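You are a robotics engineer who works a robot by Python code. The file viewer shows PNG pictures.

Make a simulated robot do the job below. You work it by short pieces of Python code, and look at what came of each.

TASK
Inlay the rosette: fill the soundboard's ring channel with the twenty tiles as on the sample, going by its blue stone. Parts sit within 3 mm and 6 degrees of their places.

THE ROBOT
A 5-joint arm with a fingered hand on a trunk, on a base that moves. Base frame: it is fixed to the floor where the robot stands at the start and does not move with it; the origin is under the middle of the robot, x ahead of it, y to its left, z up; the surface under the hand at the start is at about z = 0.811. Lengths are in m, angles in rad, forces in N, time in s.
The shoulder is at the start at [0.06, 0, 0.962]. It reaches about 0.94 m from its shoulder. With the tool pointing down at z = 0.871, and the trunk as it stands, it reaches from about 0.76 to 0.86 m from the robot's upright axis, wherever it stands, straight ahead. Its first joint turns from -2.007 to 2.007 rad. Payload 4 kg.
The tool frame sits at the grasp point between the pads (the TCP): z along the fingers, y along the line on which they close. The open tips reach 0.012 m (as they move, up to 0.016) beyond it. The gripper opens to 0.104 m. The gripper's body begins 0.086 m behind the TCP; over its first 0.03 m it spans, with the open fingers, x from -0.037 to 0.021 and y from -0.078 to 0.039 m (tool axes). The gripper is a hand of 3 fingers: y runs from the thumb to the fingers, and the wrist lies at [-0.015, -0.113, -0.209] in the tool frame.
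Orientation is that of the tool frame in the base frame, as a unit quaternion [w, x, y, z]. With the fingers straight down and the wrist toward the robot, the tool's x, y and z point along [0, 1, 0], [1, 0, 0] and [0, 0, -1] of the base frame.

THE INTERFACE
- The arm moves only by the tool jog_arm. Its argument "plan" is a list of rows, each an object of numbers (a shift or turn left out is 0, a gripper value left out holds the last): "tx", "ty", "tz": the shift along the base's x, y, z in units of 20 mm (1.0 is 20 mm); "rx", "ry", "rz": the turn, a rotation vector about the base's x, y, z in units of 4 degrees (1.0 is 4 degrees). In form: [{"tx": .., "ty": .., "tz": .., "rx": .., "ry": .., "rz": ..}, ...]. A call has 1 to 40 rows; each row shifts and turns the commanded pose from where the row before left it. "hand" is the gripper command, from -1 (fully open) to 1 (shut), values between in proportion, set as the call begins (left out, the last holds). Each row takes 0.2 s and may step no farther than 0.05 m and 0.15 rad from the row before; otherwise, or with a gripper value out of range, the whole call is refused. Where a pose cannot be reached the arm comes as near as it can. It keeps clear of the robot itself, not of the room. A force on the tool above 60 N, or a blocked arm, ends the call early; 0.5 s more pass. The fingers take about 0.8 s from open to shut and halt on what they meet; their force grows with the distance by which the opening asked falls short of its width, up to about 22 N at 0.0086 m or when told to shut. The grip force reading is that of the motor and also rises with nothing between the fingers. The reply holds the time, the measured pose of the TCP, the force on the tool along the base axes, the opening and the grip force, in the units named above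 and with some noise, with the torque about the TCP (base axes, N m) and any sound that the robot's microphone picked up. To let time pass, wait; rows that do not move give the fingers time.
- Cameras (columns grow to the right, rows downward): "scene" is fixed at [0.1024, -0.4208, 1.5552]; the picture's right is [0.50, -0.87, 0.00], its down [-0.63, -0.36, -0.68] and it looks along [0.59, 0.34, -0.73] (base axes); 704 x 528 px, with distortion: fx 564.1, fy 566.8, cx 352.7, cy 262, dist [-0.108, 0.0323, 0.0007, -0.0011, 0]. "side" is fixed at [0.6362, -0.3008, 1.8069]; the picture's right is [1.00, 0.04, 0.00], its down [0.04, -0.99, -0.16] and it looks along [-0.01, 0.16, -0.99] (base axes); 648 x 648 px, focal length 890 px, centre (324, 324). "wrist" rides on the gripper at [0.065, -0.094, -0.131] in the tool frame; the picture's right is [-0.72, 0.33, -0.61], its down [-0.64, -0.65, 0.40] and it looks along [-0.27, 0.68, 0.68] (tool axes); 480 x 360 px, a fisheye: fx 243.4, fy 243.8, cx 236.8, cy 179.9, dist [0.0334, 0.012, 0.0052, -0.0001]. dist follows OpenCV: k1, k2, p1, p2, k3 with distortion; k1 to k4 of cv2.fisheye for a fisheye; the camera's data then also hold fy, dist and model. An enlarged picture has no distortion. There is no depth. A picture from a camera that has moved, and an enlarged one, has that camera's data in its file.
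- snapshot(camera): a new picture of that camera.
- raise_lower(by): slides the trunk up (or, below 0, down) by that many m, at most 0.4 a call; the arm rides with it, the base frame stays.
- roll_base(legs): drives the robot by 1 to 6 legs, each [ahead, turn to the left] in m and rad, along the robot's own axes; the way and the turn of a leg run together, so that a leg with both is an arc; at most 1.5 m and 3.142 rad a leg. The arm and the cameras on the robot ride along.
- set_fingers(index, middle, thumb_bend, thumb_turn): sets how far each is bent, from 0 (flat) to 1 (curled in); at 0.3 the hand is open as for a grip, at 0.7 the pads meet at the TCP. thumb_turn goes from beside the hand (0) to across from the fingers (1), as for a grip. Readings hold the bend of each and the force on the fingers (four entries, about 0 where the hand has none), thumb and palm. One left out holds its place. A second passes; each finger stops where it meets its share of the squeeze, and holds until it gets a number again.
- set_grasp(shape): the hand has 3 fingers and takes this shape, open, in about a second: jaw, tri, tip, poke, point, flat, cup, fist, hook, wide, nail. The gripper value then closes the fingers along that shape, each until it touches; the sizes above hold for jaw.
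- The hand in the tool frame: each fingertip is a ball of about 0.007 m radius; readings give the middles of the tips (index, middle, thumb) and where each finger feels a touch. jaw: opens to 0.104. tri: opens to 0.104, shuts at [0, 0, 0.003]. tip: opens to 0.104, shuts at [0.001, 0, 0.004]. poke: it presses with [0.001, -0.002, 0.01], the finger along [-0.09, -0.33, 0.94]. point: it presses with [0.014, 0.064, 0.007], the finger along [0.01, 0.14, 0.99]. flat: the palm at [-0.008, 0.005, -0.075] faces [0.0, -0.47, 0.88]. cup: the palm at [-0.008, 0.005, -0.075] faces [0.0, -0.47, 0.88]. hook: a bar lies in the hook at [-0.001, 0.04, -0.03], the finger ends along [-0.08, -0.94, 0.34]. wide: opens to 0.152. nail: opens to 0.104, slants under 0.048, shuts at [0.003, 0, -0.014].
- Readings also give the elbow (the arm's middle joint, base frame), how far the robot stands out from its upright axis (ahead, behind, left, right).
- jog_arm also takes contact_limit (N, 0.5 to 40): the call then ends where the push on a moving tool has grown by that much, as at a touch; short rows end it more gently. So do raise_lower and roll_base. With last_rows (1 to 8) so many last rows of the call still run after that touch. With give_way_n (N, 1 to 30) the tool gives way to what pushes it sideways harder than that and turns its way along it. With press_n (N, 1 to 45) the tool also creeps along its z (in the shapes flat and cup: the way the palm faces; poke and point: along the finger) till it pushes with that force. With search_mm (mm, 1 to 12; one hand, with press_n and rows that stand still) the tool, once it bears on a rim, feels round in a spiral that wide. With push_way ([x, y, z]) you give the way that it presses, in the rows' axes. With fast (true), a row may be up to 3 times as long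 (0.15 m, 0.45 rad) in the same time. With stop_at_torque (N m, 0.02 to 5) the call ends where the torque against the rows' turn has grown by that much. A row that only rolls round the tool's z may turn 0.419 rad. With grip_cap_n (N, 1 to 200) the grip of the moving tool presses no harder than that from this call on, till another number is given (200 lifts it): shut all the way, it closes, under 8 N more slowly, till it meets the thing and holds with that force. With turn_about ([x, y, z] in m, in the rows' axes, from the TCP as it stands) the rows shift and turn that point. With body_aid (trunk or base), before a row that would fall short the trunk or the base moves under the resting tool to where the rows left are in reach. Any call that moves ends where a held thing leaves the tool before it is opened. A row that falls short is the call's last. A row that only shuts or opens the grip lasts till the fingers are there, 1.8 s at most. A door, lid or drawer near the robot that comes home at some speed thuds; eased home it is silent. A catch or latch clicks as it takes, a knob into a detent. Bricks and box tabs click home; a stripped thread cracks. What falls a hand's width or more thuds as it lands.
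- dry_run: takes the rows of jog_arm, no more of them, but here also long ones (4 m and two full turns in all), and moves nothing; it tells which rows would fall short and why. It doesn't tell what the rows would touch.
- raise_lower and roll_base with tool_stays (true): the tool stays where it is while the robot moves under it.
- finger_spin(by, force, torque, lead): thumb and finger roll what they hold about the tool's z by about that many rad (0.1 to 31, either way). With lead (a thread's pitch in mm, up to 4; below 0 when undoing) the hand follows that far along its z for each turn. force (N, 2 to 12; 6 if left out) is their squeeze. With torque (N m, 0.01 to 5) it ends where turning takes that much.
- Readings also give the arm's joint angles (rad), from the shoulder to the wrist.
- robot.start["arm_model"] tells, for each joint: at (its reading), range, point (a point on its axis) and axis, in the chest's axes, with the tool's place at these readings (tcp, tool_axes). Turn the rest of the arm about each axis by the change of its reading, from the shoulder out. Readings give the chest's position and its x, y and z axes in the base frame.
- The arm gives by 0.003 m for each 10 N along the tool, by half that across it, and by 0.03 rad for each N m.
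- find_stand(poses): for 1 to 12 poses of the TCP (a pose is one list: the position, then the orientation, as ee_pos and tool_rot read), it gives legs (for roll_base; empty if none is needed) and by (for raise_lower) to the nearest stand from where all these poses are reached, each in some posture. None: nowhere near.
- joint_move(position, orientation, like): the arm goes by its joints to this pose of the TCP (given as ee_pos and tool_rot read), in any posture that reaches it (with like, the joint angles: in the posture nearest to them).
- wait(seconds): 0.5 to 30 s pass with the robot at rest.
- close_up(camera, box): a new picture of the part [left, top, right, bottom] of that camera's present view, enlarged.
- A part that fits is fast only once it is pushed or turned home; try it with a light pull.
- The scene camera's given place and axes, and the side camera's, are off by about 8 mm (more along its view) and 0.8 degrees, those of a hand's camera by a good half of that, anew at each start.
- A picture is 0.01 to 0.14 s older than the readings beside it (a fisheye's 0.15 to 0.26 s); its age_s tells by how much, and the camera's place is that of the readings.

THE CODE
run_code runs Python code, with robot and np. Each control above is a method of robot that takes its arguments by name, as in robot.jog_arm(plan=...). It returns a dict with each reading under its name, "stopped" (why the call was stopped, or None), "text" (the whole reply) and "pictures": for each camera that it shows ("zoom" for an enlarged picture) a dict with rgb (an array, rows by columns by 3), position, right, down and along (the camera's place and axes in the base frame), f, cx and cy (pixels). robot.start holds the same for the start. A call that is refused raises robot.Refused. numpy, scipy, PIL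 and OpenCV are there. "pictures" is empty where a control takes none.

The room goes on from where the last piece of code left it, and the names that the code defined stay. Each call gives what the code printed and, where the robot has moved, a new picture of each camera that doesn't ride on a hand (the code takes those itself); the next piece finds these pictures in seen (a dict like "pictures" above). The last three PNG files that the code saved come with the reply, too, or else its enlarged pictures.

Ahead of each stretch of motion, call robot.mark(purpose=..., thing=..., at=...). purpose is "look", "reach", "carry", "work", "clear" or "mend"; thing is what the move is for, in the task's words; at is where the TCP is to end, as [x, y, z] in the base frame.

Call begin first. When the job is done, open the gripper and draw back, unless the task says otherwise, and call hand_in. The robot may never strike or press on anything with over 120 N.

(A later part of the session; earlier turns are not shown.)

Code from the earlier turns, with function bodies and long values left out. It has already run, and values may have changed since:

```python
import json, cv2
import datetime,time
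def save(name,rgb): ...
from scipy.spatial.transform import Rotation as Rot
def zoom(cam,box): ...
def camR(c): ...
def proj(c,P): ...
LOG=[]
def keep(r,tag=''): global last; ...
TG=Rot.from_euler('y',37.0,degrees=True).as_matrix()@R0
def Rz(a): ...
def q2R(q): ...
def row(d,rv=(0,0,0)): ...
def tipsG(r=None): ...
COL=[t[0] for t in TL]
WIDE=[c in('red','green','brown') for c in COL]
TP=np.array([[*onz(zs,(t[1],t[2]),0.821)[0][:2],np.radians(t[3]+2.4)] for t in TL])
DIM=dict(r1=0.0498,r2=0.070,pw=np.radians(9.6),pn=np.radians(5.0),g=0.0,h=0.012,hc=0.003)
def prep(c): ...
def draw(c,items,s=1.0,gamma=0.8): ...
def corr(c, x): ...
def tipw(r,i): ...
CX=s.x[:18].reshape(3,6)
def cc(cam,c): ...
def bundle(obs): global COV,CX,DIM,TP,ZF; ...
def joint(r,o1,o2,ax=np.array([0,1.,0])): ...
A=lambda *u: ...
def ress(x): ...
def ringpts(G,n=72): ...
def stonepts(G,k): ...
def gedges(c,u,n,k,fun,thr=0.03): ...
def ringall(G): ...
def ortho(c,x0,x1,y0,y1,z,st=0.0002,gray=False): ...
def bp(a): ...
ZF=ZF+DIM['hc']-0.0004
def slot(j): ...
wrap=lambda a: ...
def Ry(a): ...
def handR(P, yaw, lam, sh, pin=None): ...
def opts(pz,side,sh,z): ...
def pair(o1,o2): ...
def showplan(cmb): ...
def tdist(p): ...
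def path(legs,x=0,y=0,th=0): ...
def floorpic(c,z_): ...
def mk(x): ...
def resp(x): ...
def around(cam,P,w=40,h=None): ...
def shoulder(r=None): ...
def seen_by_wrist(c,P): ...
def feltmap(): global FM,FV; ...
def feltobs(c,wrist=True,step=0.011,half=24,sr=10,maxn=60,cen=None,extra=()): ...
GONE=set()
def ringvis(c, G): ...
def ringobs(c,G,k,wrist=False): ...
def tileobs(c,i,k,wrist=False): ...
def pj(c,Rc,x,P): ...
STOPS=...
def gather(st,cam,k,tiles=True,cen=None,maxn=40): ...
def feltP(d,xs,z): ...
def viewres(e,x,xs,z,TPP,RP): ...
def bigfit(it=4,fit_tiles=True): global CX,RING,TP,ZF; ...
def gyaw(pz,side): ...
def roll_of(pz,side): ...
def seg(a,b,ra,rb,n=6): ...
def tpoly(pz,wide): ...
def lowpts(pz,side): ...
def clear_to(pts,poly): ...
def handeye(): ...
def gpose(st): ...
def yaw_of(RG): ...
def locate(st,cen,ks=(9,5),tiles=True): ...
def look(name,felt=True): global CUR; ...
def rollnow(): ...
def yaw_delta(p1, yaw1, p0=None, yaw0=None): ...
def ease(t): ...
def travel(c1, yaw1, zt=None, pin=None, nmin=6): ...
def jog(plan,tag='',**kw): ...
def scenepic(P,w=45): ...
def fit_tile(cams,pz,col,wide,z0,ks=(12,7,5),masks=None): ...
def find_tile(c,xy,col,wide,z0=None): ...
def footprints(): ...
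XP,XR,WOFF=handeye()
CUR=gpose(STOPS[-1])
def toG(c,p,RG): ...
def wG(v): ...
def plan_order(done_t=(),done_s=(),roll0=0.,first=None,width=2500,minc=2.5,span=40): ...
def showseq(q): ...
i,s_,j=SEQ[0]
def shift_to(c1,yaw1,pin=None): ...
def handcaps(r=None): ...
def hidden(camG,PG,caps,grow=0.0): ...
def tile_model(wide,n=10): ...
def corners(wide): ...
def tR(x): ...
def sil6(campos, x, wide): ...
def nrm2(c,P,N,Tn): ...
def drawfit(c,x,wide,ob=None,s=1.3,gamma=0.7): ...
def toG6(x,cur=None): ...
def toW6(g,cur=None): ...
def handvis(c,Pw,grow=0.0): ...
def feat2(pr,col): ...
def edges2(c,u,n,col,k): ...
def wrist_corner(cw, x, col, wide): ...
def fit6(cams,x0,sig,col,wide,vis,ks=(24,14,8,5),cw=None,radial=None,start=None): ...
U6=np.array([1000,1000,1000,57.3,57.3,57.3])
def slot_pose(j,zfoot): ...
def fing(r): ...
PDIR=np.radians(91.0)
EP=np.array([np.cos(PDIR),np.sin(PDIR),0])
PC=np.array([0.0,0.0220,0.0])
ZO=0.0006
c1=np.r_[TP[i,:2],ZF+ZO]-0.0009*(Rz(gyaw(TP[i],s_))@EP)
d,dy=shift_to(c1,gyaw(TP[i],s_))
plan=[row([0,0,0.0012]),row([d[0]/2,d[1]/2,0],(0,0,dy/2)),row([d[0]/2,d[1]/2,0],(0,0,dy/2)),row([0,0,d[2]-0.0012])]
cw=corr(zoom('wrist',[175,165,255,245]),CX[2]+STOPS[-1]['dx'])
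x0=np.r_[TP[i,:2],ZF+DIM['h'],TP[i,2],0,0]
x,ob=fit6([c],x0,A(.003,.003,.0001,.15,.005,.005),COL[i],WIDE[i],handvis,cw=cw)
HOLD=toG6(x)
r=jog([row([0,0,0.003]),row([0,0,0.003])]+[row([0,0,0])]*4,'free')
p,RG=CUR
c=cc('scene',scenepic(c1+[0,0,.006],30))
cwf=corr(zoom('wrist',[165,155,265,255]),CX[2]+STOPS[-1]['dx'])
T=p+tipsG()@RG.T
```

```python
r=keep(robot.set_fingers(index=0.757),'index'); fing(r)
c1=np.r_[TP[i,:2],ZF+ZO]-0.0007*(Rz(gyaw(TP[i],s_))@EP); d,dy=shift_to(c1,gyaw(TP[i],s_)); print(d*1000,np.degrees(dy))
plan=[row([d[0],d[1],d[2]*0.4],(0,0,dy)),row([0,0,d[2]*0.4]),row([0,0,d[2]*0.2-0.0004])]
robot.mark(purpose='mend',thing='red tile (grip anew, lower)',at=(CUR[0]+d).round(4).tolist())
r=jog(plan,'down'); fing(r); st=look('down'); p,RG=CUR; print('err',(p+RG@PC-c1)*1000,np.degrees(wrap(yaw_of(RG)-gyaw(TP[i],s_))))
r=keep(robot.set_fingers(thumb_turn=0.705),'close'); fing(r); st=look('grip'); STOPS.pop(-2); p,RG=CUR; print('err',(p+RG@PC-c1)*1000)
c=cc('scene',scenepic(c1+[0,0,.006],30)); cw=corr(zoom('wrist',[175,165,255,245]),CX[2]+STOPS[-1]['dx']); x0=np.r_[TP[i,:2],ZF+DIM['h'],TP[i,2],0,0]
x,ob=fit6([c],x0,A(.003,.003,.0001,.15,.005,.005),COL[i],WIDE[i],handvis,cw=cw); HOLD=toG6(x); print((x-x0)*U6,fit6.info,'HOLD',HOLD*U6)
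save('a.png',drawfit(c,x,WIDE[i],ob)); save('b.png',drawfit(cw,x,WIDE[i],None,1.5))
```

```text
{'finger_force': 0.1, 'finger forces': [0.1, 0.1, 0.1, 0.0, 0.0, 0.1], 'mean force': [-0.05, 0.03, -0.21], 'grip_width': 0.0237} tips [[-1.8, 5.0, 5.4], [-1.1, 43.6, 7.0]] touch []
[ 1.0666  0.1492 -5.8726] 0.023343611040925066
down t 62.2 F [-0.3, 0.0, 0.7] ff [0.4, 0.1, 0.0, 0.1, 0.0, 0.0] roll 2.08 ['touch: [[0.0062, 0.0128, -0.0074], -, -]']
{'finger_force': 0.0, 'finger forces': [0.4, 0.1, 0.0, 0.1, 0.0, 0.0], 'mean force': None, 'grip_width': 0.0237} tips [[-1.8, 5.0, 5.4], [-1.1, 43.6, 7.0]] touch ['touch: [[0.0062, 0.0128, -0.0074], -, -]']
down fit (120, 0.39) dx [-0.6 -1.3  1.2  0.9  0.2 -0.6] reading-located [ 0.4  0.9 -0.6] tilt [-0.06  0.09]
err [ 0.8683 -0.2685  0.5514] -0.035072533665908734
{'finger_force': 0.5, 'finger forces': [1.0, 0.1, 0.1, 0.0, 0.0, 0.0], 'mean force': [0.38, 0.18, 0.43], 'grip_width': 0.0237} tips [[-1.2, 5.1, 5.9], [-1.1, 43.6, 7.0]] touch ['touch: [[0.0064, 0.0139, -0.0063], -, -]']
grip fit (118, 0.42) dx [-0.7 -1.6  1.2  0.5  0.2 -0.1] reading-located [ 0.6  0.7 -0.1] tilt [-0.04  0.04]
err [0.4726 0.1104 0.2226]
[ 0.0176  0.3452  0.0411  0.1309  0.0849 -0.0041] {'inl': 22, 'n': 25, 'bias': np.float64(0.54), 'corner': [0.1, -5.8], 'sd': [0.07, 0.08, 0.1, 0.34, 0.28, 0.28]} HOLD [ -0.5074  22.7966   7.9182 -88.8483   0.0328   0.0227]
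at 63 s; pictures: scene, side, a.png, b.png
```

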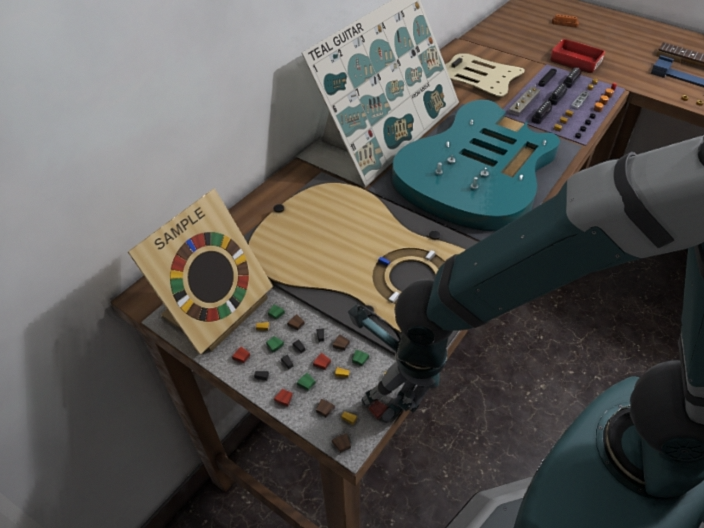

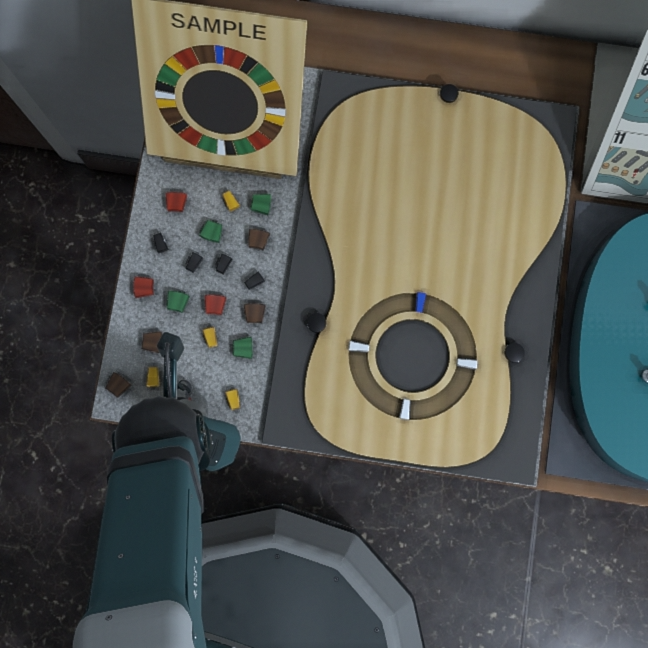

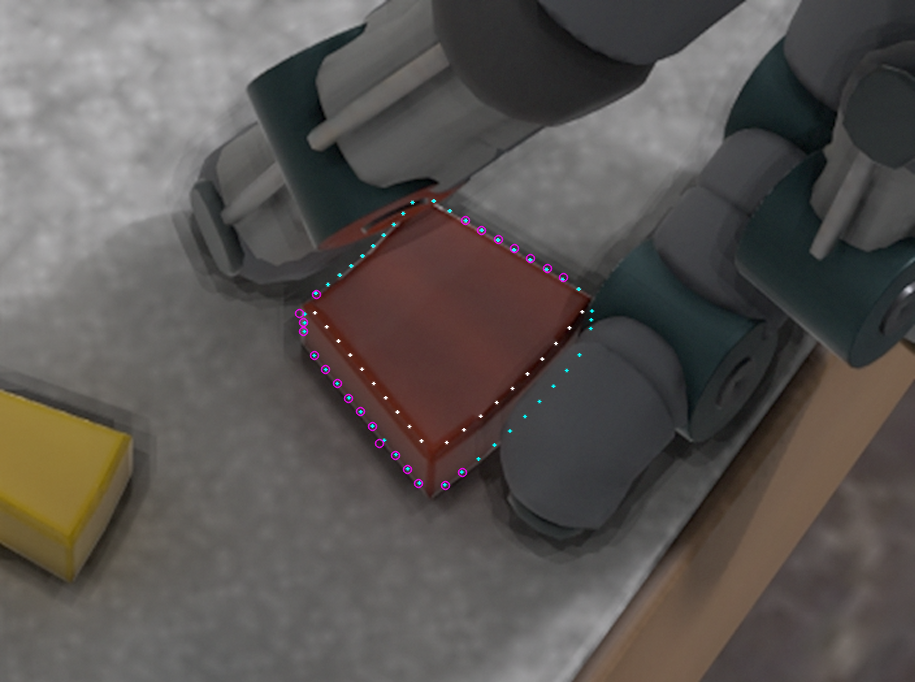

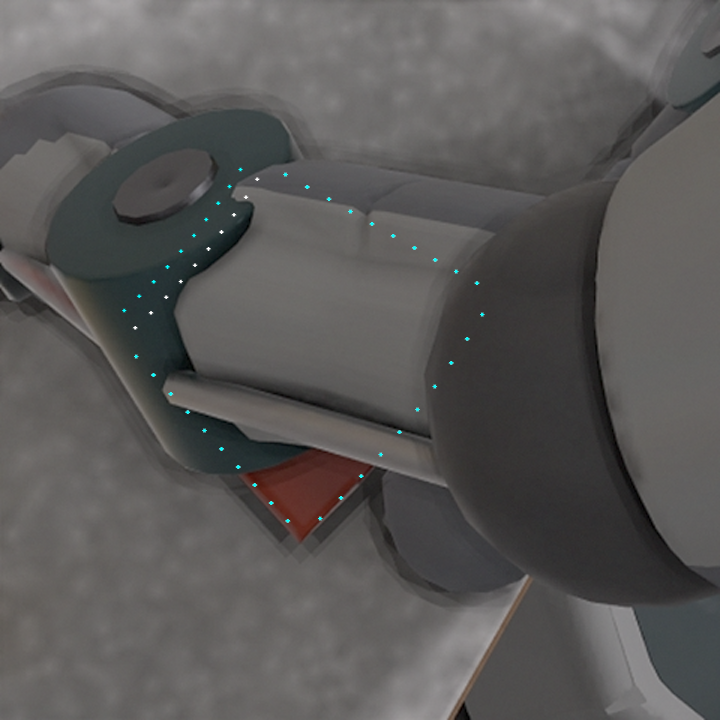

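```python
r=keep(robot.set_fingers(thumb_bend=0.76,thumb_turn=0.71),'close'); fing(r); print(r['text'])
cw=corr(zoom('wrist',[175,165,255,245]),CX[2]+STOPS[-1]['dx']); save('b.png',drawfit(cw,x,WIDE[i],None,1.5))
```

```text
{'finger_force': 1.2, 'finger forces': [1.0, 0.0, 0.0, 0.0, 0.0, 0.0], 'mean force': [-0.14, -0.07, 0.78], 'grip_width': 0.0237} tips [[-1.2, 5.1, 5.9], [-1.1, 43.6, 7.0]] touch ['touch: [[0.0059, 0.0134, -0.0069], -, -]']
clock: 63.9
ee_pos: [0.4656, -0.2586, 0.8058]
tool_rot: [-0.253, 0.757, 0.572, -0.191]
wrist_force: [-0.9, 0.6, 1.6]
mean force: [-0.14, -0.07, 0.78]
wrist_torque: [0.02, -0.03, -0.02]
grip_width: 0.0237
finger_force: 1.2
shape: fingers
bend: [0.75, 1.0, 0.78, 0.74]
finger forces: [1.0, 0.0, 0.0, 0.0, 0.0, 0.0]
fingertips: [[0.0051, -0.0045, -0.004], [-0.0105, -0.0068, -0.0566], [0.0436, -0.0051, -0.0049]]
touch: [[0.0059, 0.0134, -0.0069], -, -]
joint angles: [-0.506, 0.101, 0.0, 2.37, 0.0, 0.672, 2.08]
elbow: [0.5533, -0.5294, 1.2976]
trunk travel left (down, up): [-0.475, 0.515]
robot x, y, heading: [0.5525, -0.6538, 1.302]
stands out: [0.439, 0.286, 0.326, 0.326]
chest position: [0.5519, -0.6531, 0.9632]
chest axes: [[0.2694, 0.963, 0.0], [-0.963, 0.2694, -0.0001], [-0.0001, 0.0, 1.0]]
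stops so far: 1
at 64 s; pictures: scene, side, b.png
```

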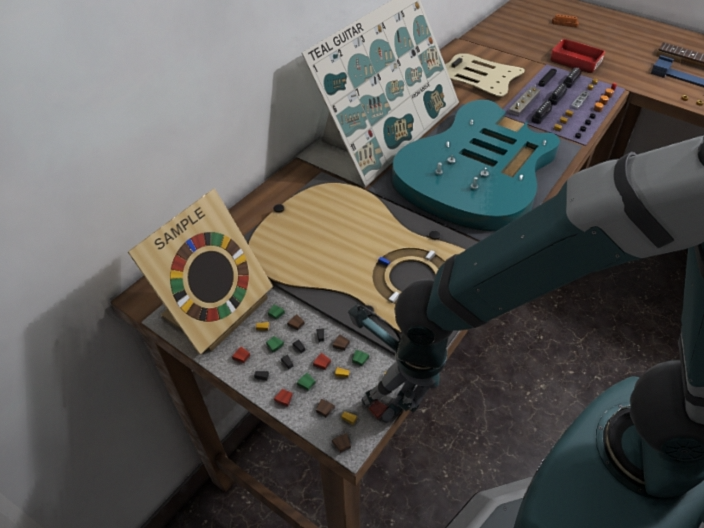

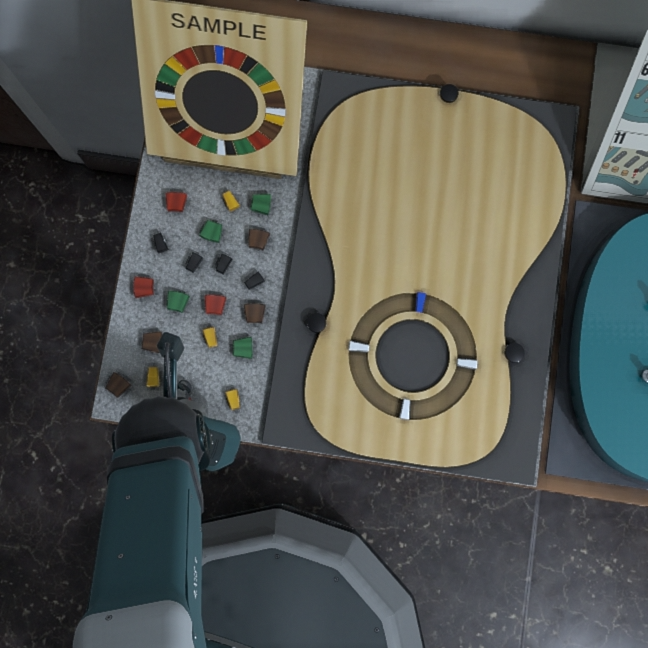

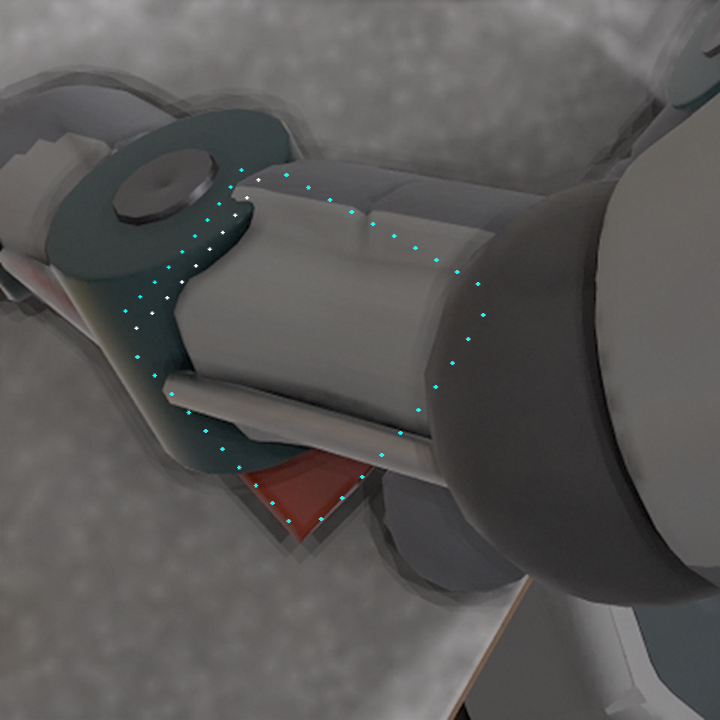

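```python
r=jog([row([0,0,0.0012])]+[row([0,0,0])]*3,'unload'); fing(r); st=look('grip'); STOPS.pop(-2); p,RG=CUR; print('err',(p+RG@PC-c1)*1000)
c=cc('scene',scenepic(c1+[0,0,.006],30)); cw=corr(zoom('wrist',[175,165,255,245]),CX[2]+STOPS[-1]['dx']); x0=np.r_[TP[i,:2],ZF+DIM['h'],TP[i,2],0,0]
x,ob=fit6([c],x0,A(.003,.003,.0001,.15,.005,.005),COL[i],WIDE[i],handvis,cw=cw); HOLD=toG6(x); print((x-x0)*U6,fit6.info,'HOLD',HOLD*U6)
save('a.png',drawfit(c,x,WIDE[i],ob)); save('b.png',drawfit(cw,x,WIDE[i],None,1.5))
```

```text
unload t 64.8 F [0.7, -0.3, 0.4] ff [1.0, 0.0, 0.1, 0.0, 0.0, 0.1] roll 2.08 ['touch: [[0.0059, 0.0139, -0.0064], -, -]']
{'finger_force': 0.1, 'finger forces': [1.0, 0.0, 0.1, 0.0, 0.0, 0.1], 'mean force': [0.1, -0.01, 1.19], 'grip_width': 0.0237} tips [[-1.2, 5.1, 5.9], [-1.1, 43.6, 7.0]] touch ['touch: [[0.0059, 0.0139, -0.0064], -, -]']
grip fit (119, 0.4) dx [-0.7 -1.4  1.3  0.5  0.1 -0.1] reading-located [0.5 0.7 0. ] tilt [-0.05  0.05]
err [0.5491 0.0449 0.239 ]
[-0.0883  0.107   0.0409  0.2682  0.1413 -0.033 ] {'inl': 19, 'n': 25, 'bias': np.float64(1.12), 'corner': [2.0, -4.1], 'sd': [0.06, 0.09, 0.1, 0.37, 0.28, 0.28]} HOLD [ -0.6339  22.579    7.9018 -88.71     0.0805   0.0039]
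at 65 s; pictures: scene, side, a.png, b.png
```

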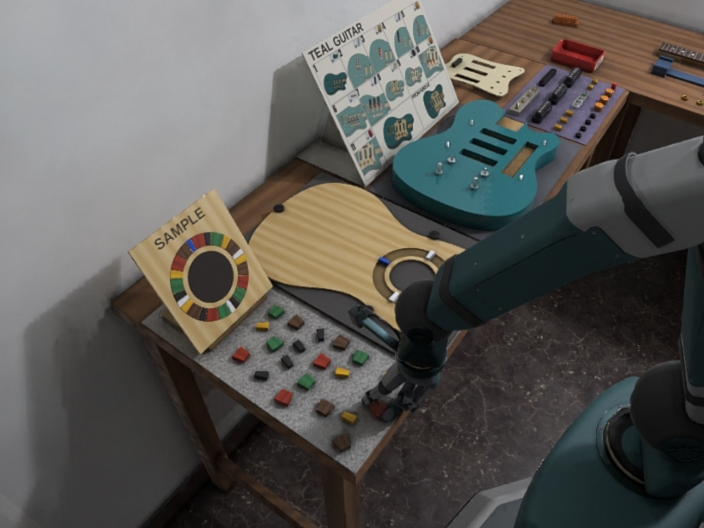

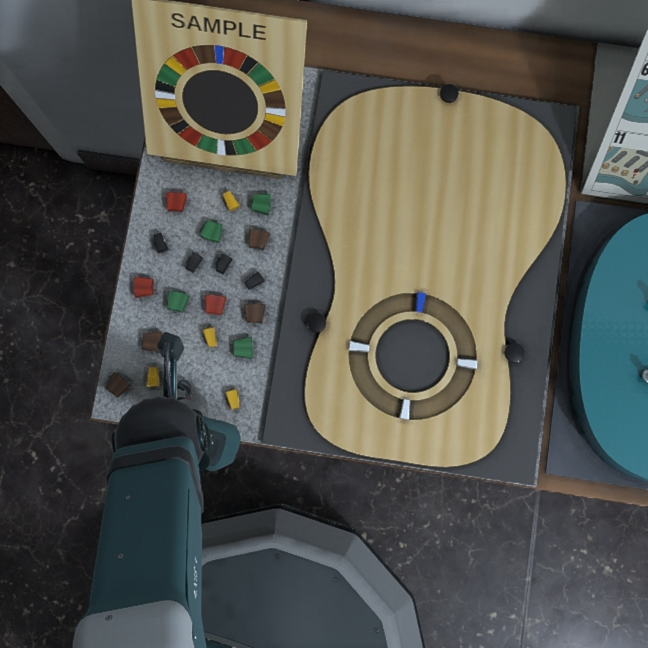

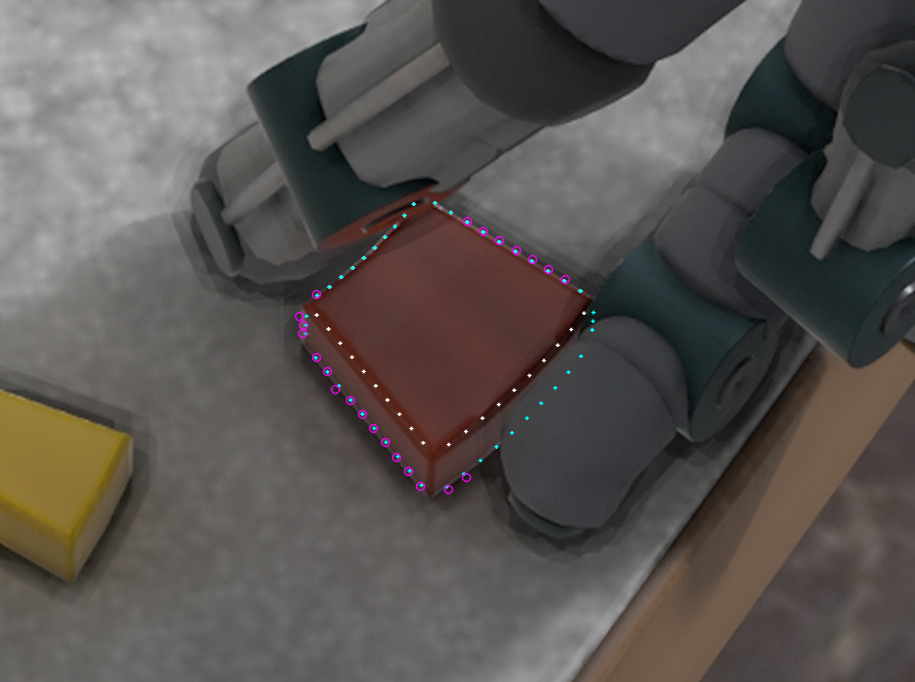

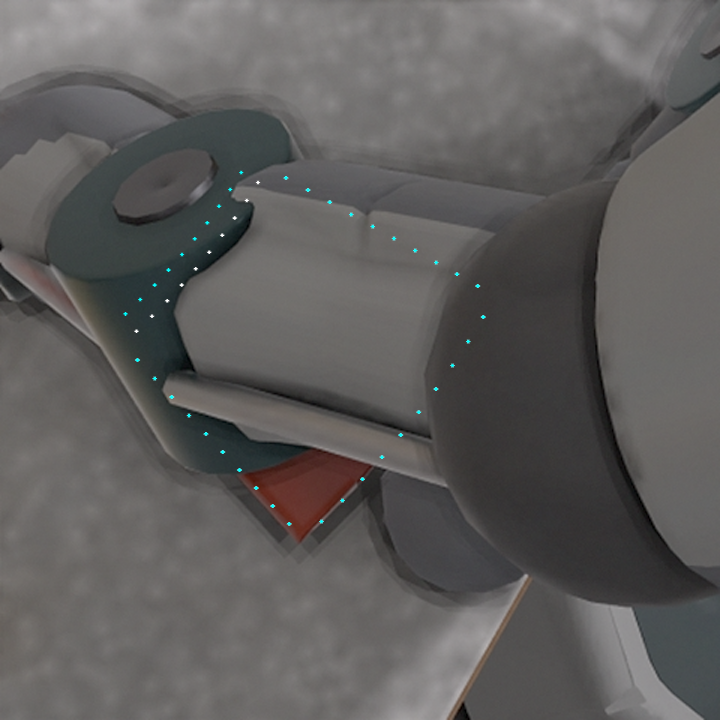

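```python
def cmd_pos():
    # commanded TCP position, from the planner's own report of the fingertips
    import re
    o=[]
    for k in range(5):
        t=robot.dry_run(plan=[row([k*0.0002]*3)])['text']; o.append(np.array(json.loads(t.split('(base frame): ')[1].split('\n')[0]))-k*0.0002)
    T=np.mean(o,0); R=camR(STOPS[-1]['views'][0])@XR.T@Rot.from_rotvec([0,0,0]).as_matrix(); R=CUR[1]@TG
    return (T-np.array(last['fingertips'])@R.T)[[0,2]].mean(0)
print('cmd-located',(cmd_pos()-CUR[0])*1000)
r=jog([row([0,0,0.0012])]+[row([0,0,0])]*3,'unload'); fing(r); st=look('grip'); STOPS.pop(-2); p,RG=CUR; print('err',(p+RG@PC-c1)*1000,'cmd-located',(cmd_pos()-CUR[0])*1000)
c=cc('scene',scenepic(c1+[0,0,.006],30)); cw=corr(zoom('wrist',[175,165,255,245]),CX[2]+STOPS[-1]['dx']); x0=np.r_[TP[i,:2],ZF+DIM['h'],TP[i,2],0,0]
x,ob=fit6([c],x0,A(.003,.003,.0001,.15,.005,.005),COL[i],WIDE[i],handvis,cw=cw); HOLD=toG6(x); print((x-x0)*U6,fit6.info,'HOLD',HOLD*U6)
save('a.png',np.hstack([drawfit(c,x,WIDE[i],ob,1.0)[:480],drawfit(cw,x,WIDE[i],None,1.0)]))
```

```text
cmd-located [ 0.6466 -0.0811  0.6805]
unload t 65.7 F [-0.3, -0.3, 0.2] ff [0.0, 0.0, 0.0, 0.0, 0.0, 0.0] roll 2.082 
{'finger_force': 0.0, 'finger forces': [0.0, 0.0, 0.0, 0.0, 0.0, 0.0], 'mean force': [0.41, -0.05, 0.02], 'grip_width': 0.0237} tips [[-1.1, 5.3, 4.7], [-1.1, 43.6, 7.0]] touch []
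grip fit (117, 0.32) dx [-0.7 -0.3  0.1  0.5  0.9 -0.2] reading-located [-0.7 -0.7  0.5] tilt [ 0.   -0.02]
err [0.4009 0.1692 2.1055] cmd-located [ 0.4144 -0.18    0.2102]
[0.0005 0.3314 0.0411 0.1234 0.1219 0.0247] {'inl': 21, 'n': 26, 'bias': np.float64(0.46), 'corner': [0.3, -5.4], 'sd': [0.06, 0.08, 0.1, 0.37, 0.28, 0.28]} HOLD [ -0.443   22.7477   6.0341 -88.8442   0.1288   0.0008]
at 66 s; pictures: scene, side, a.png
```

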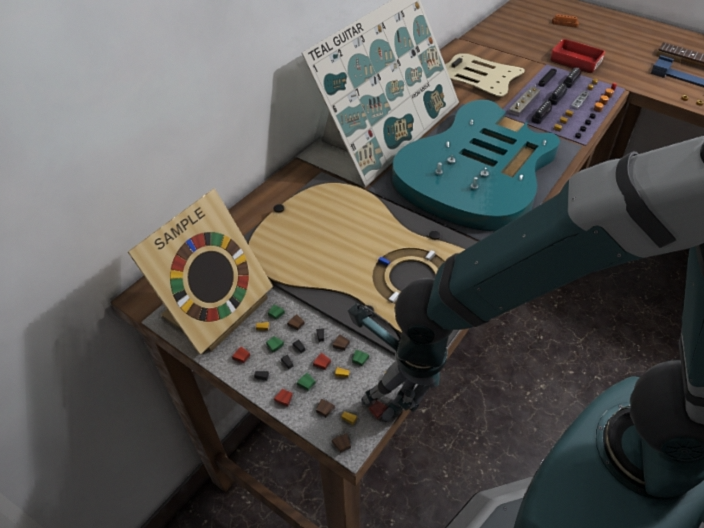

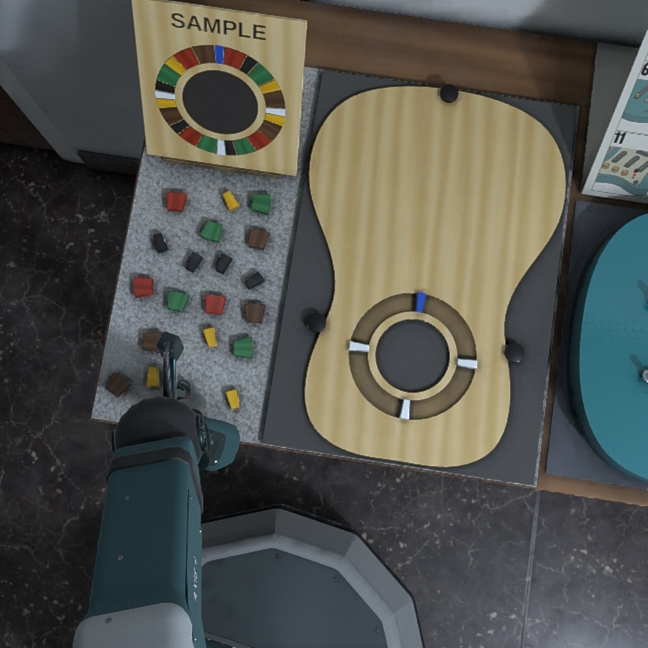

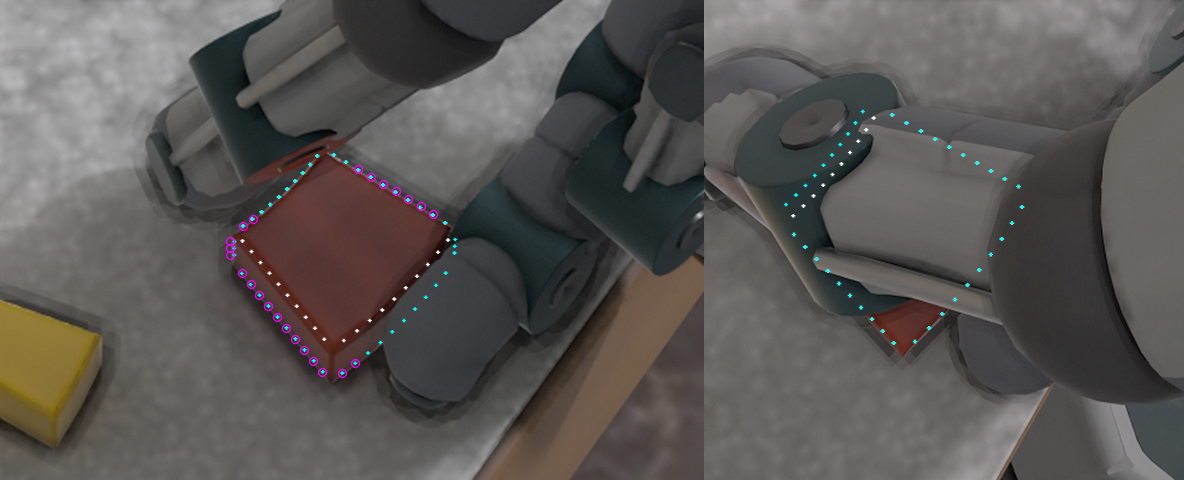

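```python
r=jog([row([0,0,-0.0018]),row([0,0,0])],'settle',grip_cap_n=200); fing(r); st=look('grip'); STOPS.pop(-2); p,RG=CUR; print('err',(p+RG@PC-c1)*1000,'cmd-located',(cmd_pos()-CUR[0])*1000)
r=keep(robot.set_fingers(thumb_turn=0.71),'close'); fing(r); st=look('grip'); STOPS.pop(-2); p,RG=CUR; print('err',(p+RG@PC-c1)*1000)
c=cc('scene',scenepic(c1+[0,0,.006],30)); cw=corr(zoom('wrist',[175,165,255,245]),CX[2]+STOPS[-1]['dx']); x0=np.r_[TP[i,:2],ZF+DIM['h'],TP[i,2],0,0]
x,ob=fit6([c],x0,A(.003,.003,.0001,.15,.005,.005),COL[i],WIDE[i],handvis,cw=cw); HOLD=toG6(x); print((x-x0)*U6,fit6.info,'HOLD',HOLD*U6)
save('a.png',np.hstack([drawfit(c,x,WIDE[i],ob,1.0)[:480],drawfit(cw,x,WIDE[i],None,1.0)]))
```

```text
settle t 66.6 F [-1.0, -0.6, 0.5] ff [1.6, 0.0, 0.1, 0.1, 0.9, 0.0] roll 2.082 ['touch: [[0.0109, 0.0118, -0.0082], -, [0.0324, -0.0051, -0.0041]]']
{'finger_force': 0.4, 'finger forces': [1.6, 0.0, 0.1, 0.1, 0.9, 0.0], 'mean force': None, 'grip_width': 0.0196} tips [[-0.7, 5.3, 6.2], [-2.6, 40.1, 6.3]] touch ['touch: [[0.0109, 0.0118, -0.0082], -, [0.0324, -0.0051, -0.0041]]']
grip fit (118, 0.39) dx [-0.7 -0.6 -0.2  0.8  1.5 -0.8] reading-located [ 0.1  0.3 -0.9] tilt [-0.   -0.06]
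err [ 0.5084 -0.0944  0.4512] cmd-located [ 0.6276  0.816  -0.0568]
{'finger_force': 2.1, 'finger forces': [3.1, 0.0, 0.0, 0.0, 1.2, 0.0], 'mean force': [-0.44, 0.28, 2.07], 'grip_width': 0.0201} tips [[-0.7, 5.3, 6.2], [2.1, 41.6, 5.6]] touch ['touch: [[0.0087, 0.0128, -0.008], -, [0.034, -0.0014, -0.0065]]']
grip fit (118, 0.34) dx [-0.8 -0.6 -0.7  0.7  1.6 -0.3] reading-located [ 0.   0.4 -0.3] tilt [ 0.02 -0.1 ]
err [ 0.3394 -0.1599  0.3723]
[ 0.0353 -0.1208  0.0518  8.0014  0.1455 -0.006 ] {'inl': 16, 'n': 25, 'bias': np.float64(0.67), 'corner': [8.0, -2.8], 'sd': [0.06, 0.09, 0.09, 0.42, 0.28, 0.28]} HOLD [ -0.321   22.6658   7.7771 -81.0089   0.1734  -0.1   ]
at 68 s; pictures: scene, side, a.png
```

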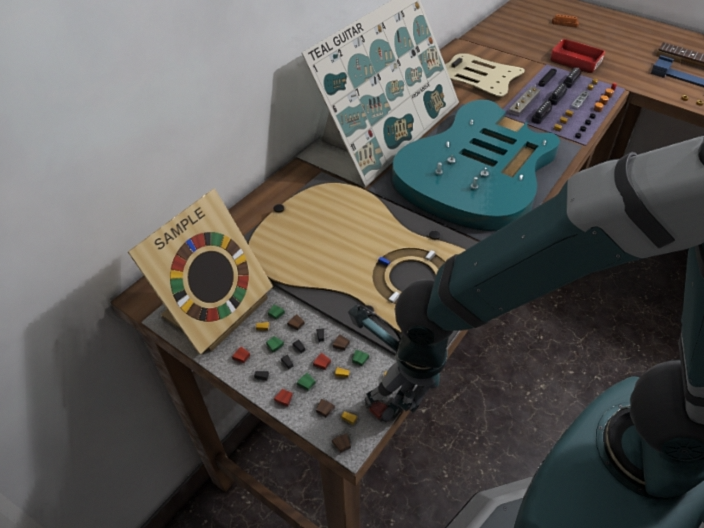

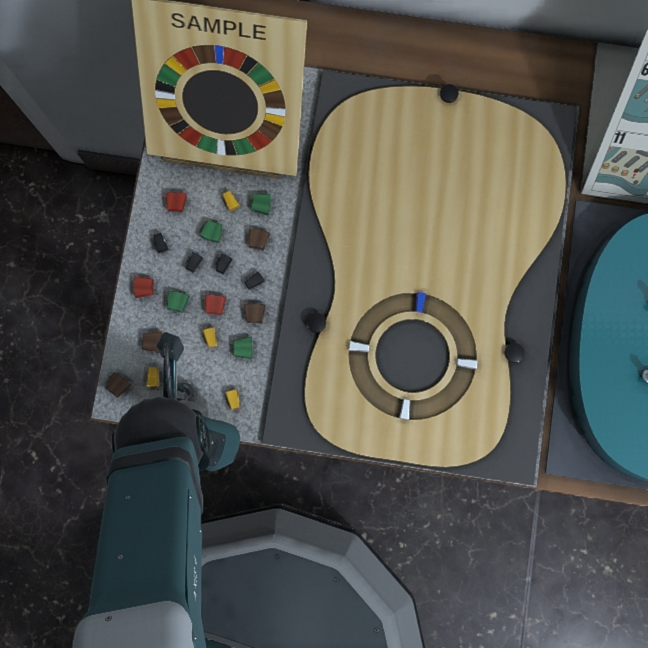

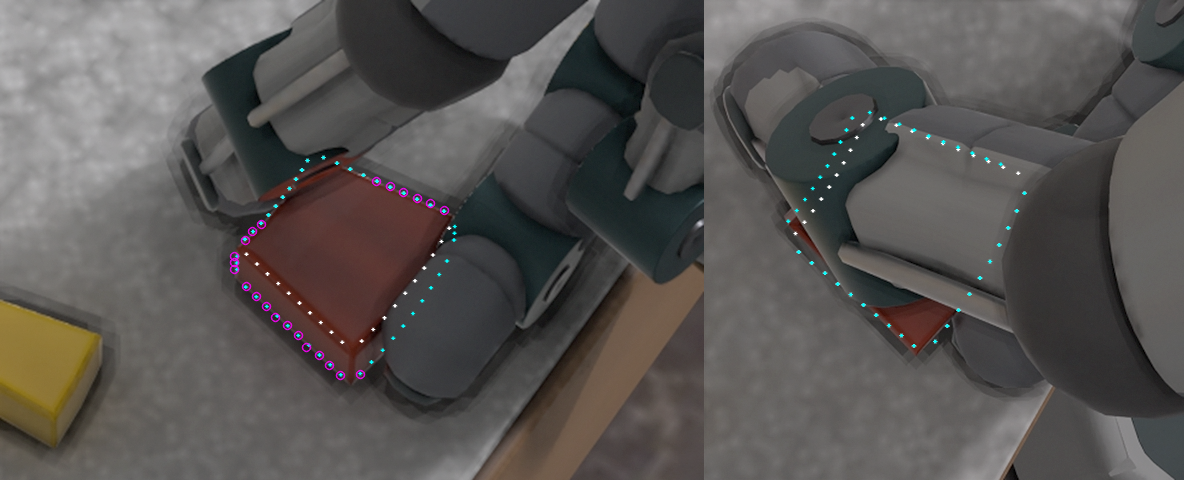

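```python
import inspect
def wrist_corner(cw,x,col,wide):
    K=corners(wide); Kw=x[:3]+K@tR(x).T; p,RG=CUR; KG=(Kw-p)@RG; k=int(np.argmin(KG[:,0]+KG[:,1])); u=proj(cw,Kw)
    a,b=u[(k+1)%4]-u[k],u[k-1]-u[k]; a/=np.linalg.norm(a); b/=np.linalg.norm(b); o=-(a+b)/np.linalg.norm(a+b)
    f=feat2(prep(cw),col); Y,X=np.mgrid[:f.shape[0],:f.shape[1]]; m=(f>0.55)&(np.hypot(X-u[k,0],Y-u[k,1])<26)
    if col=='black' or m.sum()<40: return None
    sc_=(X*o[0]+Y*o[1])[m]; top=sc_>sc_.max()-2.0; return K[k],np.array([X[m][top].mean(),Y[m][top].mean()])-1.0*o
x,ob=fit6([c],x0,A(.003,.003,.0001,.2,.005,.005),COL[i],WIDE[i],handvis,cw=cw,start=x,ks=(10,7,5)); HOLD=toG6(x); print(fit6.info,'HOLD',HOLD*U6)
GONE.add(i)
def travel(c1,yaw1,zt=None,pin=None,nmin=6,lift=()):
    pin=PC if pin is None else pin; p0,RG=CUR; y0=yaw_of(RG); c0=p0+RG@pin
    pre=[row([0,0,dz]) for dz in lift]; c0=c0+[0,0,sum(lift)]
    dy=yaw_delta(c1-Rz(yaw1)@pin,yaw1); d=np.linalg.norm((c1-c0)[:2])
    N=int(max(nmin,np.ceil(abs(dy)/0.145/0.72),np.ceil(d/0.04/0.72))); k=np.arange(N+1); s=ease(k/N)
    C=c0+(c1-c0)*s[:,None]
    if zt is not None:
        a=np.clip(k/3.,0,1); b=np.clip((N-k)/3.,0,1); sm=lambda t:t*t*(3-2*t)
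        C[:,2]=zt+(c0[2]-zt)*((1-a)**2 if lift else 1-sm(a))+(c1[2]-zt)*(1-sm(b))
    Y=y0+dy*s; P=np.array([C[i]-Rz(Y[i])@Rz(y0).T@RG@pin for i in range(N+1)])
    return pre+[row(P[i+1]-P[i],(0,0,Y[i+1]-Y[i])) for i in range(N)],P[-1]
c1,y1=slot_pose(j,0.007); plan,pe=travel(c1,y1,zt=0.846,pin=HOLD[:3],lift=(0.003,0.006,0.008)); print(len(plan),robot.dry_run(plan=plan)['text'].split('\n')[0])
robot.mark(purpose='carry',thing='red tile',at=pe.round(4).tolist())
r=jog(plan,'carry'); fing(r)
if not r['stopped']:
    st=look('slot%d'%j,felt=False)
    p,RG=CUR; print('error',(p+RG@HOLD[:3]-c1)*1000,np.degrees(wrap(yaw_of(RG)-y1)),'cmd-located',(cmd_pos()-CUR[0])*1000)
    c=cc('scene',scenepic(c1-[0,0,.005],30)); cw=corr(zoom('wrist',[175,165,255,245]),CX[2]+STOPS[-1]['dx'])
    x0=toW6(HOLD); x,ob=fit6([c],x0,A(.002,.002,.001,.1,.06,.06),COL[i],WIDE[i],handvis,cw=cw); print('in hand now',toG6(x)*U6,fit6.info)
    save('a.png',drawfit(c,x,WIDE[i],ob)); save('b.png',drawfit(cw,x,WIDE[i],None,1.5))
```

```text
{'inl': 16, 'n': 25, 'bias': np.float64(0.69), 'corner': [8.3, -0.4], 'sd': [0.06, 0.09, 0.09, 0.43, 0.28, 0.28]} HOLD [ -0.3043  22.704    7.7383 -81.0346   0.1738  -0.0778]
14 every row is in reach
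carry t 69.0 F [-0.1, -0.1, 1.2] ff [0.0, 0.1, 0.0, 0.1, 0.6, 0.0] roll 2.082 ['touch: [-, -, [0.0315, 0.0072, -0.0015]]', 'stopped in row 4: the held thing left the tool; the commanded pose is now the measured one']
{'finger_force': 0.1, 'finger forces': [0.0, 0.1, 0.0, 0.1, 0.6, 0.0], 'mean force': None, 'grip_width': 0.0161} tips [[-2.0, 6.0, 4.9], [6.1, 36.4, 3.0]] touch ['touch: [-, -, [0.0315, 0.0072, -0.0015]]']
at 69 s; pictures: scene, side
```

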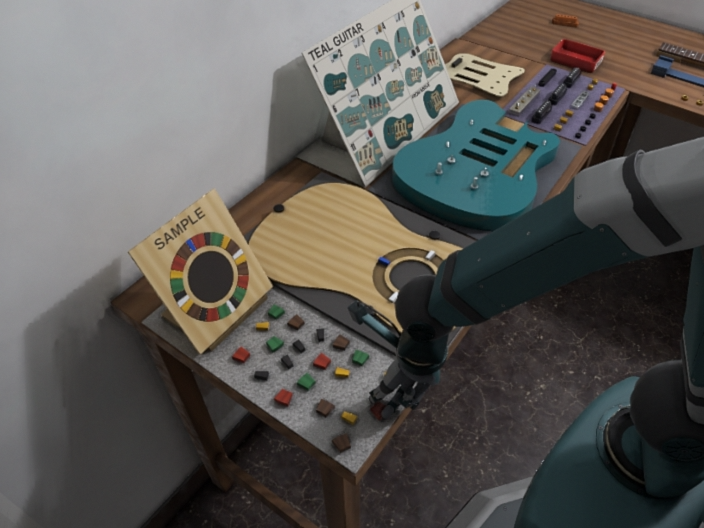

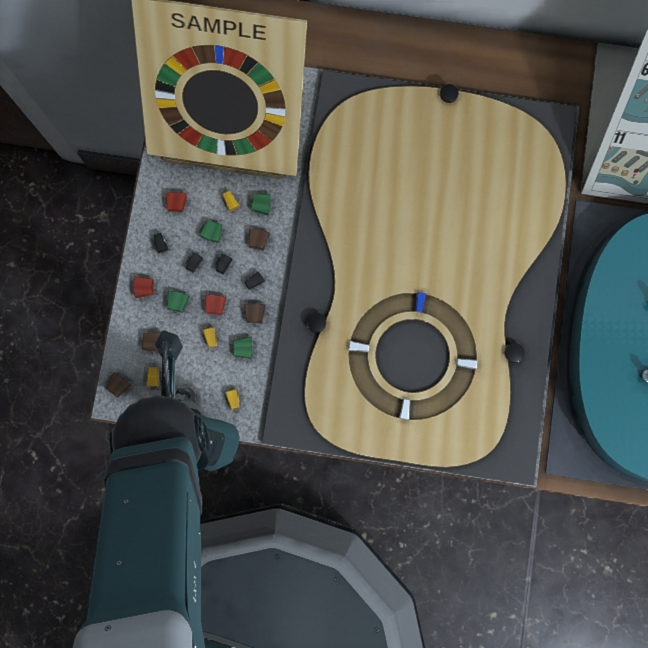

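```python
GONE.discard(i); st=look('lost'); p,RG=CUR; print('origin above felt',(p[2]-ZF)*1000); print(last['text'])
c=cc('scene',scenepic(np.r_[TP[i,:2],ZF+.012],28)); cw=corr(zoom('wrist',[175,165,265,255]),CX[2]+STOPS[-1]['dx']); T=p+tipsG()@RG.T
save('a.png',draw(c,[(T,(0,255,255))],1.4,0.7)); save('b.png',draw(cw,[(T,(0,255,255))],1.6,0.7))
```

```text
lost fit (156, 0.46) dx [-0.6 -2.   0.5 -0.9  1.  -0.1] reading-located [ 0.6 -0.5  1.7] tilt [-0.06  0.  ]
origin above felt 8.855563512719433
clock: 69.0
ee_pos: [0.4652, -0.2595, 0.8155]
tool_rot: [-0.253, 0.757, 0.572, -0.191]
wrist_force: [-0.1, -0.1, 1.2]
wrist_torque: [0.02, -0.03, -0.01]
grip_width: 0.0161
finger_force: 0.1
shape: fingers
bend: [0.75, 1.0, 0.81, 0.8]
finger forces: [0.0, 0.1, 0.0, 0.1, 0.6, 0.0]
fingertips: [[0.006, -0.0046, -0.0027], [-0.0105, -0.0068, -0.0566], [0.0364, 0.0031, -0.0061]]
touch: [-, -, [0.0315, 0.0072, -0.0015]]
joint angles: [-0.506, 0.08, 0.0, 2.363, 0.0, 0.698, 2.082]
elbow: [0.5561, -0.5305, 1.2997]
joints allow a turn about the tool's z of: [0.0, 0.0]
trunk travel left (down, up): [-0.475, 0.515]
robot x, y, heading: [0.5526, -0.6538, 1.302]
stands out: [0.439, 0.286, 0.326, 0.326]
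chest position: [0.552, -0.6533, 0.9633]
chest axes: [[0.2694, 0.963, 0.0002], [-0.963, 0.2694, 0.0], [0.0, -0.0002, 1.0]]
stops so far: 1
stopped in row 4: the held thing left the tool; the commanded pose is now the measured one
at 69 s; pictures: a.png, b.png
```

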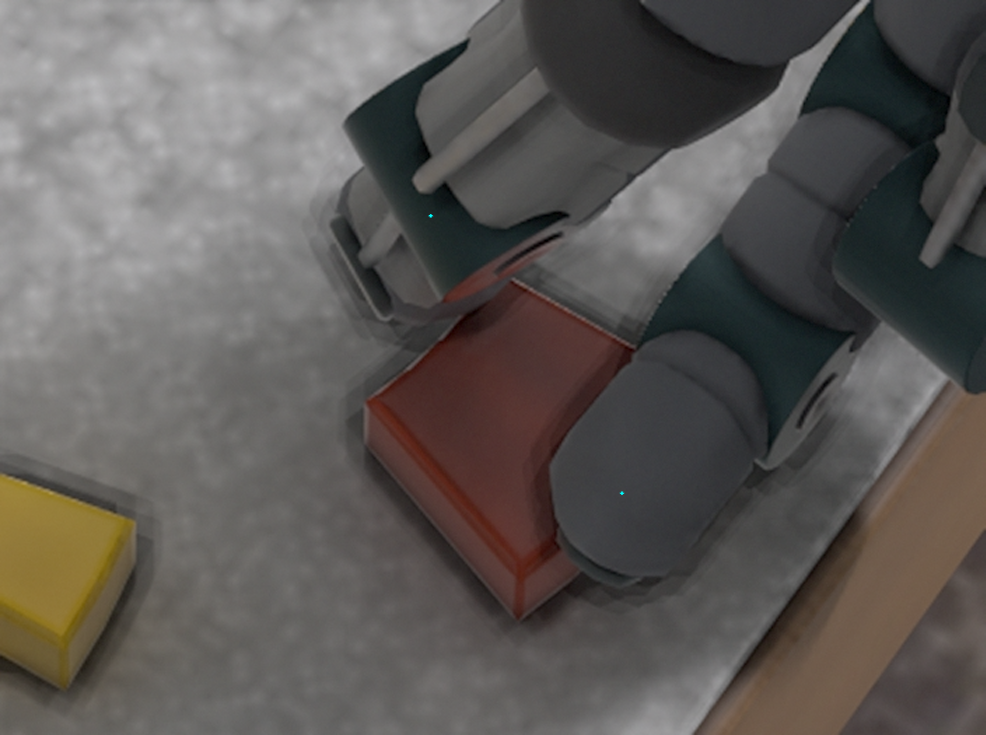

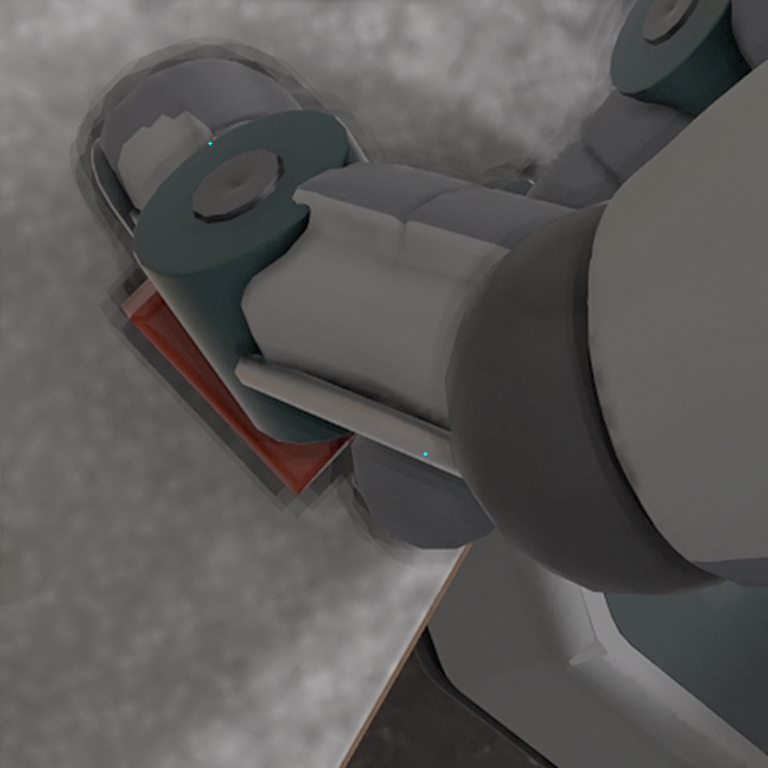

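```python
xg=x.copy()
x,ob=fit6([c],x0,A(.004,.004,.0005,.25,.1,.1),COL[i],WIDE[i],handvis,cw=cw,start=xg); print((x-xg)*U6,fit6.info,'in G',toG6(x)*U6)
x,ob=fit6([c],x0,A(.004,.004,.0001,.25,.003,.003),COL[i],WIDE[i],handvis,cw=cw,start=x); print((x-xg)*U6,fit6.info,'in G',toG6(x)*U6)
save('a.png',np.hstack([drawfit(c,x,WIDE[i],ob,1.0)[:480],drawfit(cw,x,WIDE[i],None,1.0)]))
import glob,os
fs=sorted(glob.glob('*_zoom.png'))[-60:]; print(fs[-5:],len(fs))
for t,r_ in LOG[-22:]: print(t,r_['clock'],r_['bend'],r_['finger_force'],r_['finger forces'],(tipsG(r_)[[0,2]]*1000).round(1).tolist())
```

```text
[-0.6901 -2.3861 -1.075  -8.729   4.6978 -9.03  ] {'inl': 20, 'n': 26, 'bias': np.float64(0.8), 'corner': [0.5, 1.2], 'sd': [0.14, 0.12, 0.21, 0.44, 1.06, 1.43]} in G [  0.0722  19.7722  -1.2233 -89.733    4.7879  -9.0269]
[-0.9147 -3.4729 -0.0488 -6.7106 -0.1229 -0.008 ] {'inl': 20, 'n': 27, 'bias': np.float64(0.28), 'corner': [11.9, 6.5], 'sd': [0.06, 0.07, 0.1, 0.37, 0.17, 0.17]} in G [  0.1569  18.6658  -0.197  -87.7195  -0.033   -0.0027]
[] 0
touch 47.6 [0.75, 1.0, 0.74, 0.74] 0.5 [0.3, 0.0, 0.1, 0.0, 0.0, 0.0] [[-1.7, 4.3, 4.8], [-4.0, 43.2, 7.6]]
rise 48.0 [0.75, 1.0, 0.74, 0.74] 0.0 [0.1, 0.0, 0.0, 0.0, 0.0, 0.0] [[-1.7, 4.3, 4.8], [-4.0, 43.2, 7.6]]
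close 49.3 [0.75, 1.0, 0.43, 0.78] 0.8 [0.8, 0.0, 0.1, 0.0, 1.1, 0.0] [[-1.2, 6.2, 5.8], [-6.0, 38.5, 7.0]]
carry 50.3 [0.75, 1.0, 0.75, 0.8] 0.1 [0.0, 0.0, 0.0, 0.0, 0.0, 0.0] [[-1.1, 5.3, 5.1], [-1.8, 35.2, 4.9]]
open 51.5 [0.75, 1.0, 0.73, 0.72] 0.0 [0.0, 0.0, 0.0, 0.0, 0.1, 0.1] [[-1.1, 5.3, 5.1], [-5.3, 42.1, 7.4]]
down 52.7 [0.75, 1.0, 0.41, 0.74] 0.1 [0.0, 0.0, 0.1, 0.1, 0.0, 0.0] [[-1.1, 5.3, 5.1], [-6.5, 42.7, 9.9]]
touch 53.7 [0.75, 1.0, 0.72, 0.74] 0.1 [1.2, 0.1, 0.0, 0.1, 0.1, 0.0] [[-1.1, 5.4, 6.1], [-6.5, 42.7, 9.9]]
trim 54.8 [0.76, 1.0, 0.73, 0.74] 0.0 [0.0, 0.0, 0.0, 0.1, 0.1, 0.0] [[-1.3, 5.1, 9.0], [-5.2, 42.5, 9.3]]
trim 56.0 [0.75, 1.0, 0.78, 0.74] 0.5 [2.0, 0.0, 0.1, 0.1, 0.1, 0.0] [[-1.1, 4.4, 4.6], [-2.0, 43.3, 6.4]]
centre 57.3 [0.74, 1.0, 0.78, 0.74] 1.2 [2.7, 0.0, 0.0, 0.0, 0.0, 0.0] [[0.1, 5.3, 2.7], [-1.1, 43.6, 7.0]]
close 58.2 [0.75, 1.0, 0.78, 0.74] 1.4 [2.4, 0.0, 0.0, 0.0, 0.0, 0.1] [[-0.4, 4.3, 4.7], [-1.1, 43.6, 7.0]]
hold 59.1 [0.74, 1.0, 0.78, 0.74] 1.5 [2.2, 0.0, 0.0, 0.0, 0.0, 0.0] [[-0.4, 4.3, 4.7], [-1.1, 43.6, 7.0]]
free 60.4 [0.74, 1.0, 0.78, 0.74] 0.1 [0.0, 0.0, 0.0, 0.0, 0.1, 0.0] [[-0.0, 4.8, 2.6], [-1.1, 43.6, 7.0]]
index 61.3 [0.75, 1.0, 0.78, 0.74] 0.1 [0.1, 0.1, 0.1, 0.0, 0.0, 0.1] [[-1.8, 5.0, 5.4], [-1.1, 43.6, 7.0]]
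down 62.2 [0.75, 1.0, 0.78, 0.74] 0.0 [0.4, 0.1, 0.0, 0.1, 0.0, 0.0] [[-1.8, 5.0, 5.4], [-1.1, 43.6, 7.0]]
close 63.0 [0.75, 1.0, 0.78, 0.74] 0.5 [1.0, 0.1, 0.1, 0.0, 0.0, 0.0] [[-1.2, 5.1, 5.9], [-1.1, 43.6, 7.0]]
close 63.9 [0.75, 1.0, 0.78, 0.74] 1.2 [1.0, 0.0, 0.0, 0.0, 0.0, 0.0] [[-1.2, 5.1, 5.9], [-1.1, 43.6, 7.0]]
unload 64.8 [0.75, 1.0, 0.78, 0.74] 0.1 [1.0, 0.0, 0.1, 0.0, 0.0, 0.1] [[-1.2, 5.1, 5.9], [-1.1, 43.6, 7.0]]
unload 65.7 [0.75, 1.0, 0.78, 0.74] 0.0 [0.0, 0.0, 0.0, 0.0, 0.0, 0.0] [[-1.1, 5.3, 4.7], [-1.1, 43.6, 7.0]]
settle 66.6 [0.75, 1.0, 0.75, 0.78] 0.4 [1.6, 0.0, 0.1, 0.1, 0.9, 0.0] [[-0.7, 5.3, 6.2], [-2.6, 40.1, 6.3]]
close 67.9 [0.75, 1.0, 0.76, 0.77] 2.1 [3.1, 0.0, 0.0, 0.0, 1.2, 0.0] [[-0.7, 5.3, 6.2], [2.1, 41.6, 5.6]]
carry 69.0 [0.75, 1.0, 0.81, 0.8] 0.1 [0.0, 0.1, 0.0, 0.1, 0.6, 0.0] [[-2.0, 6.0, 4.9], [6.1, 36.4, 3.0]]
at 69 s; pictures: a.png
```

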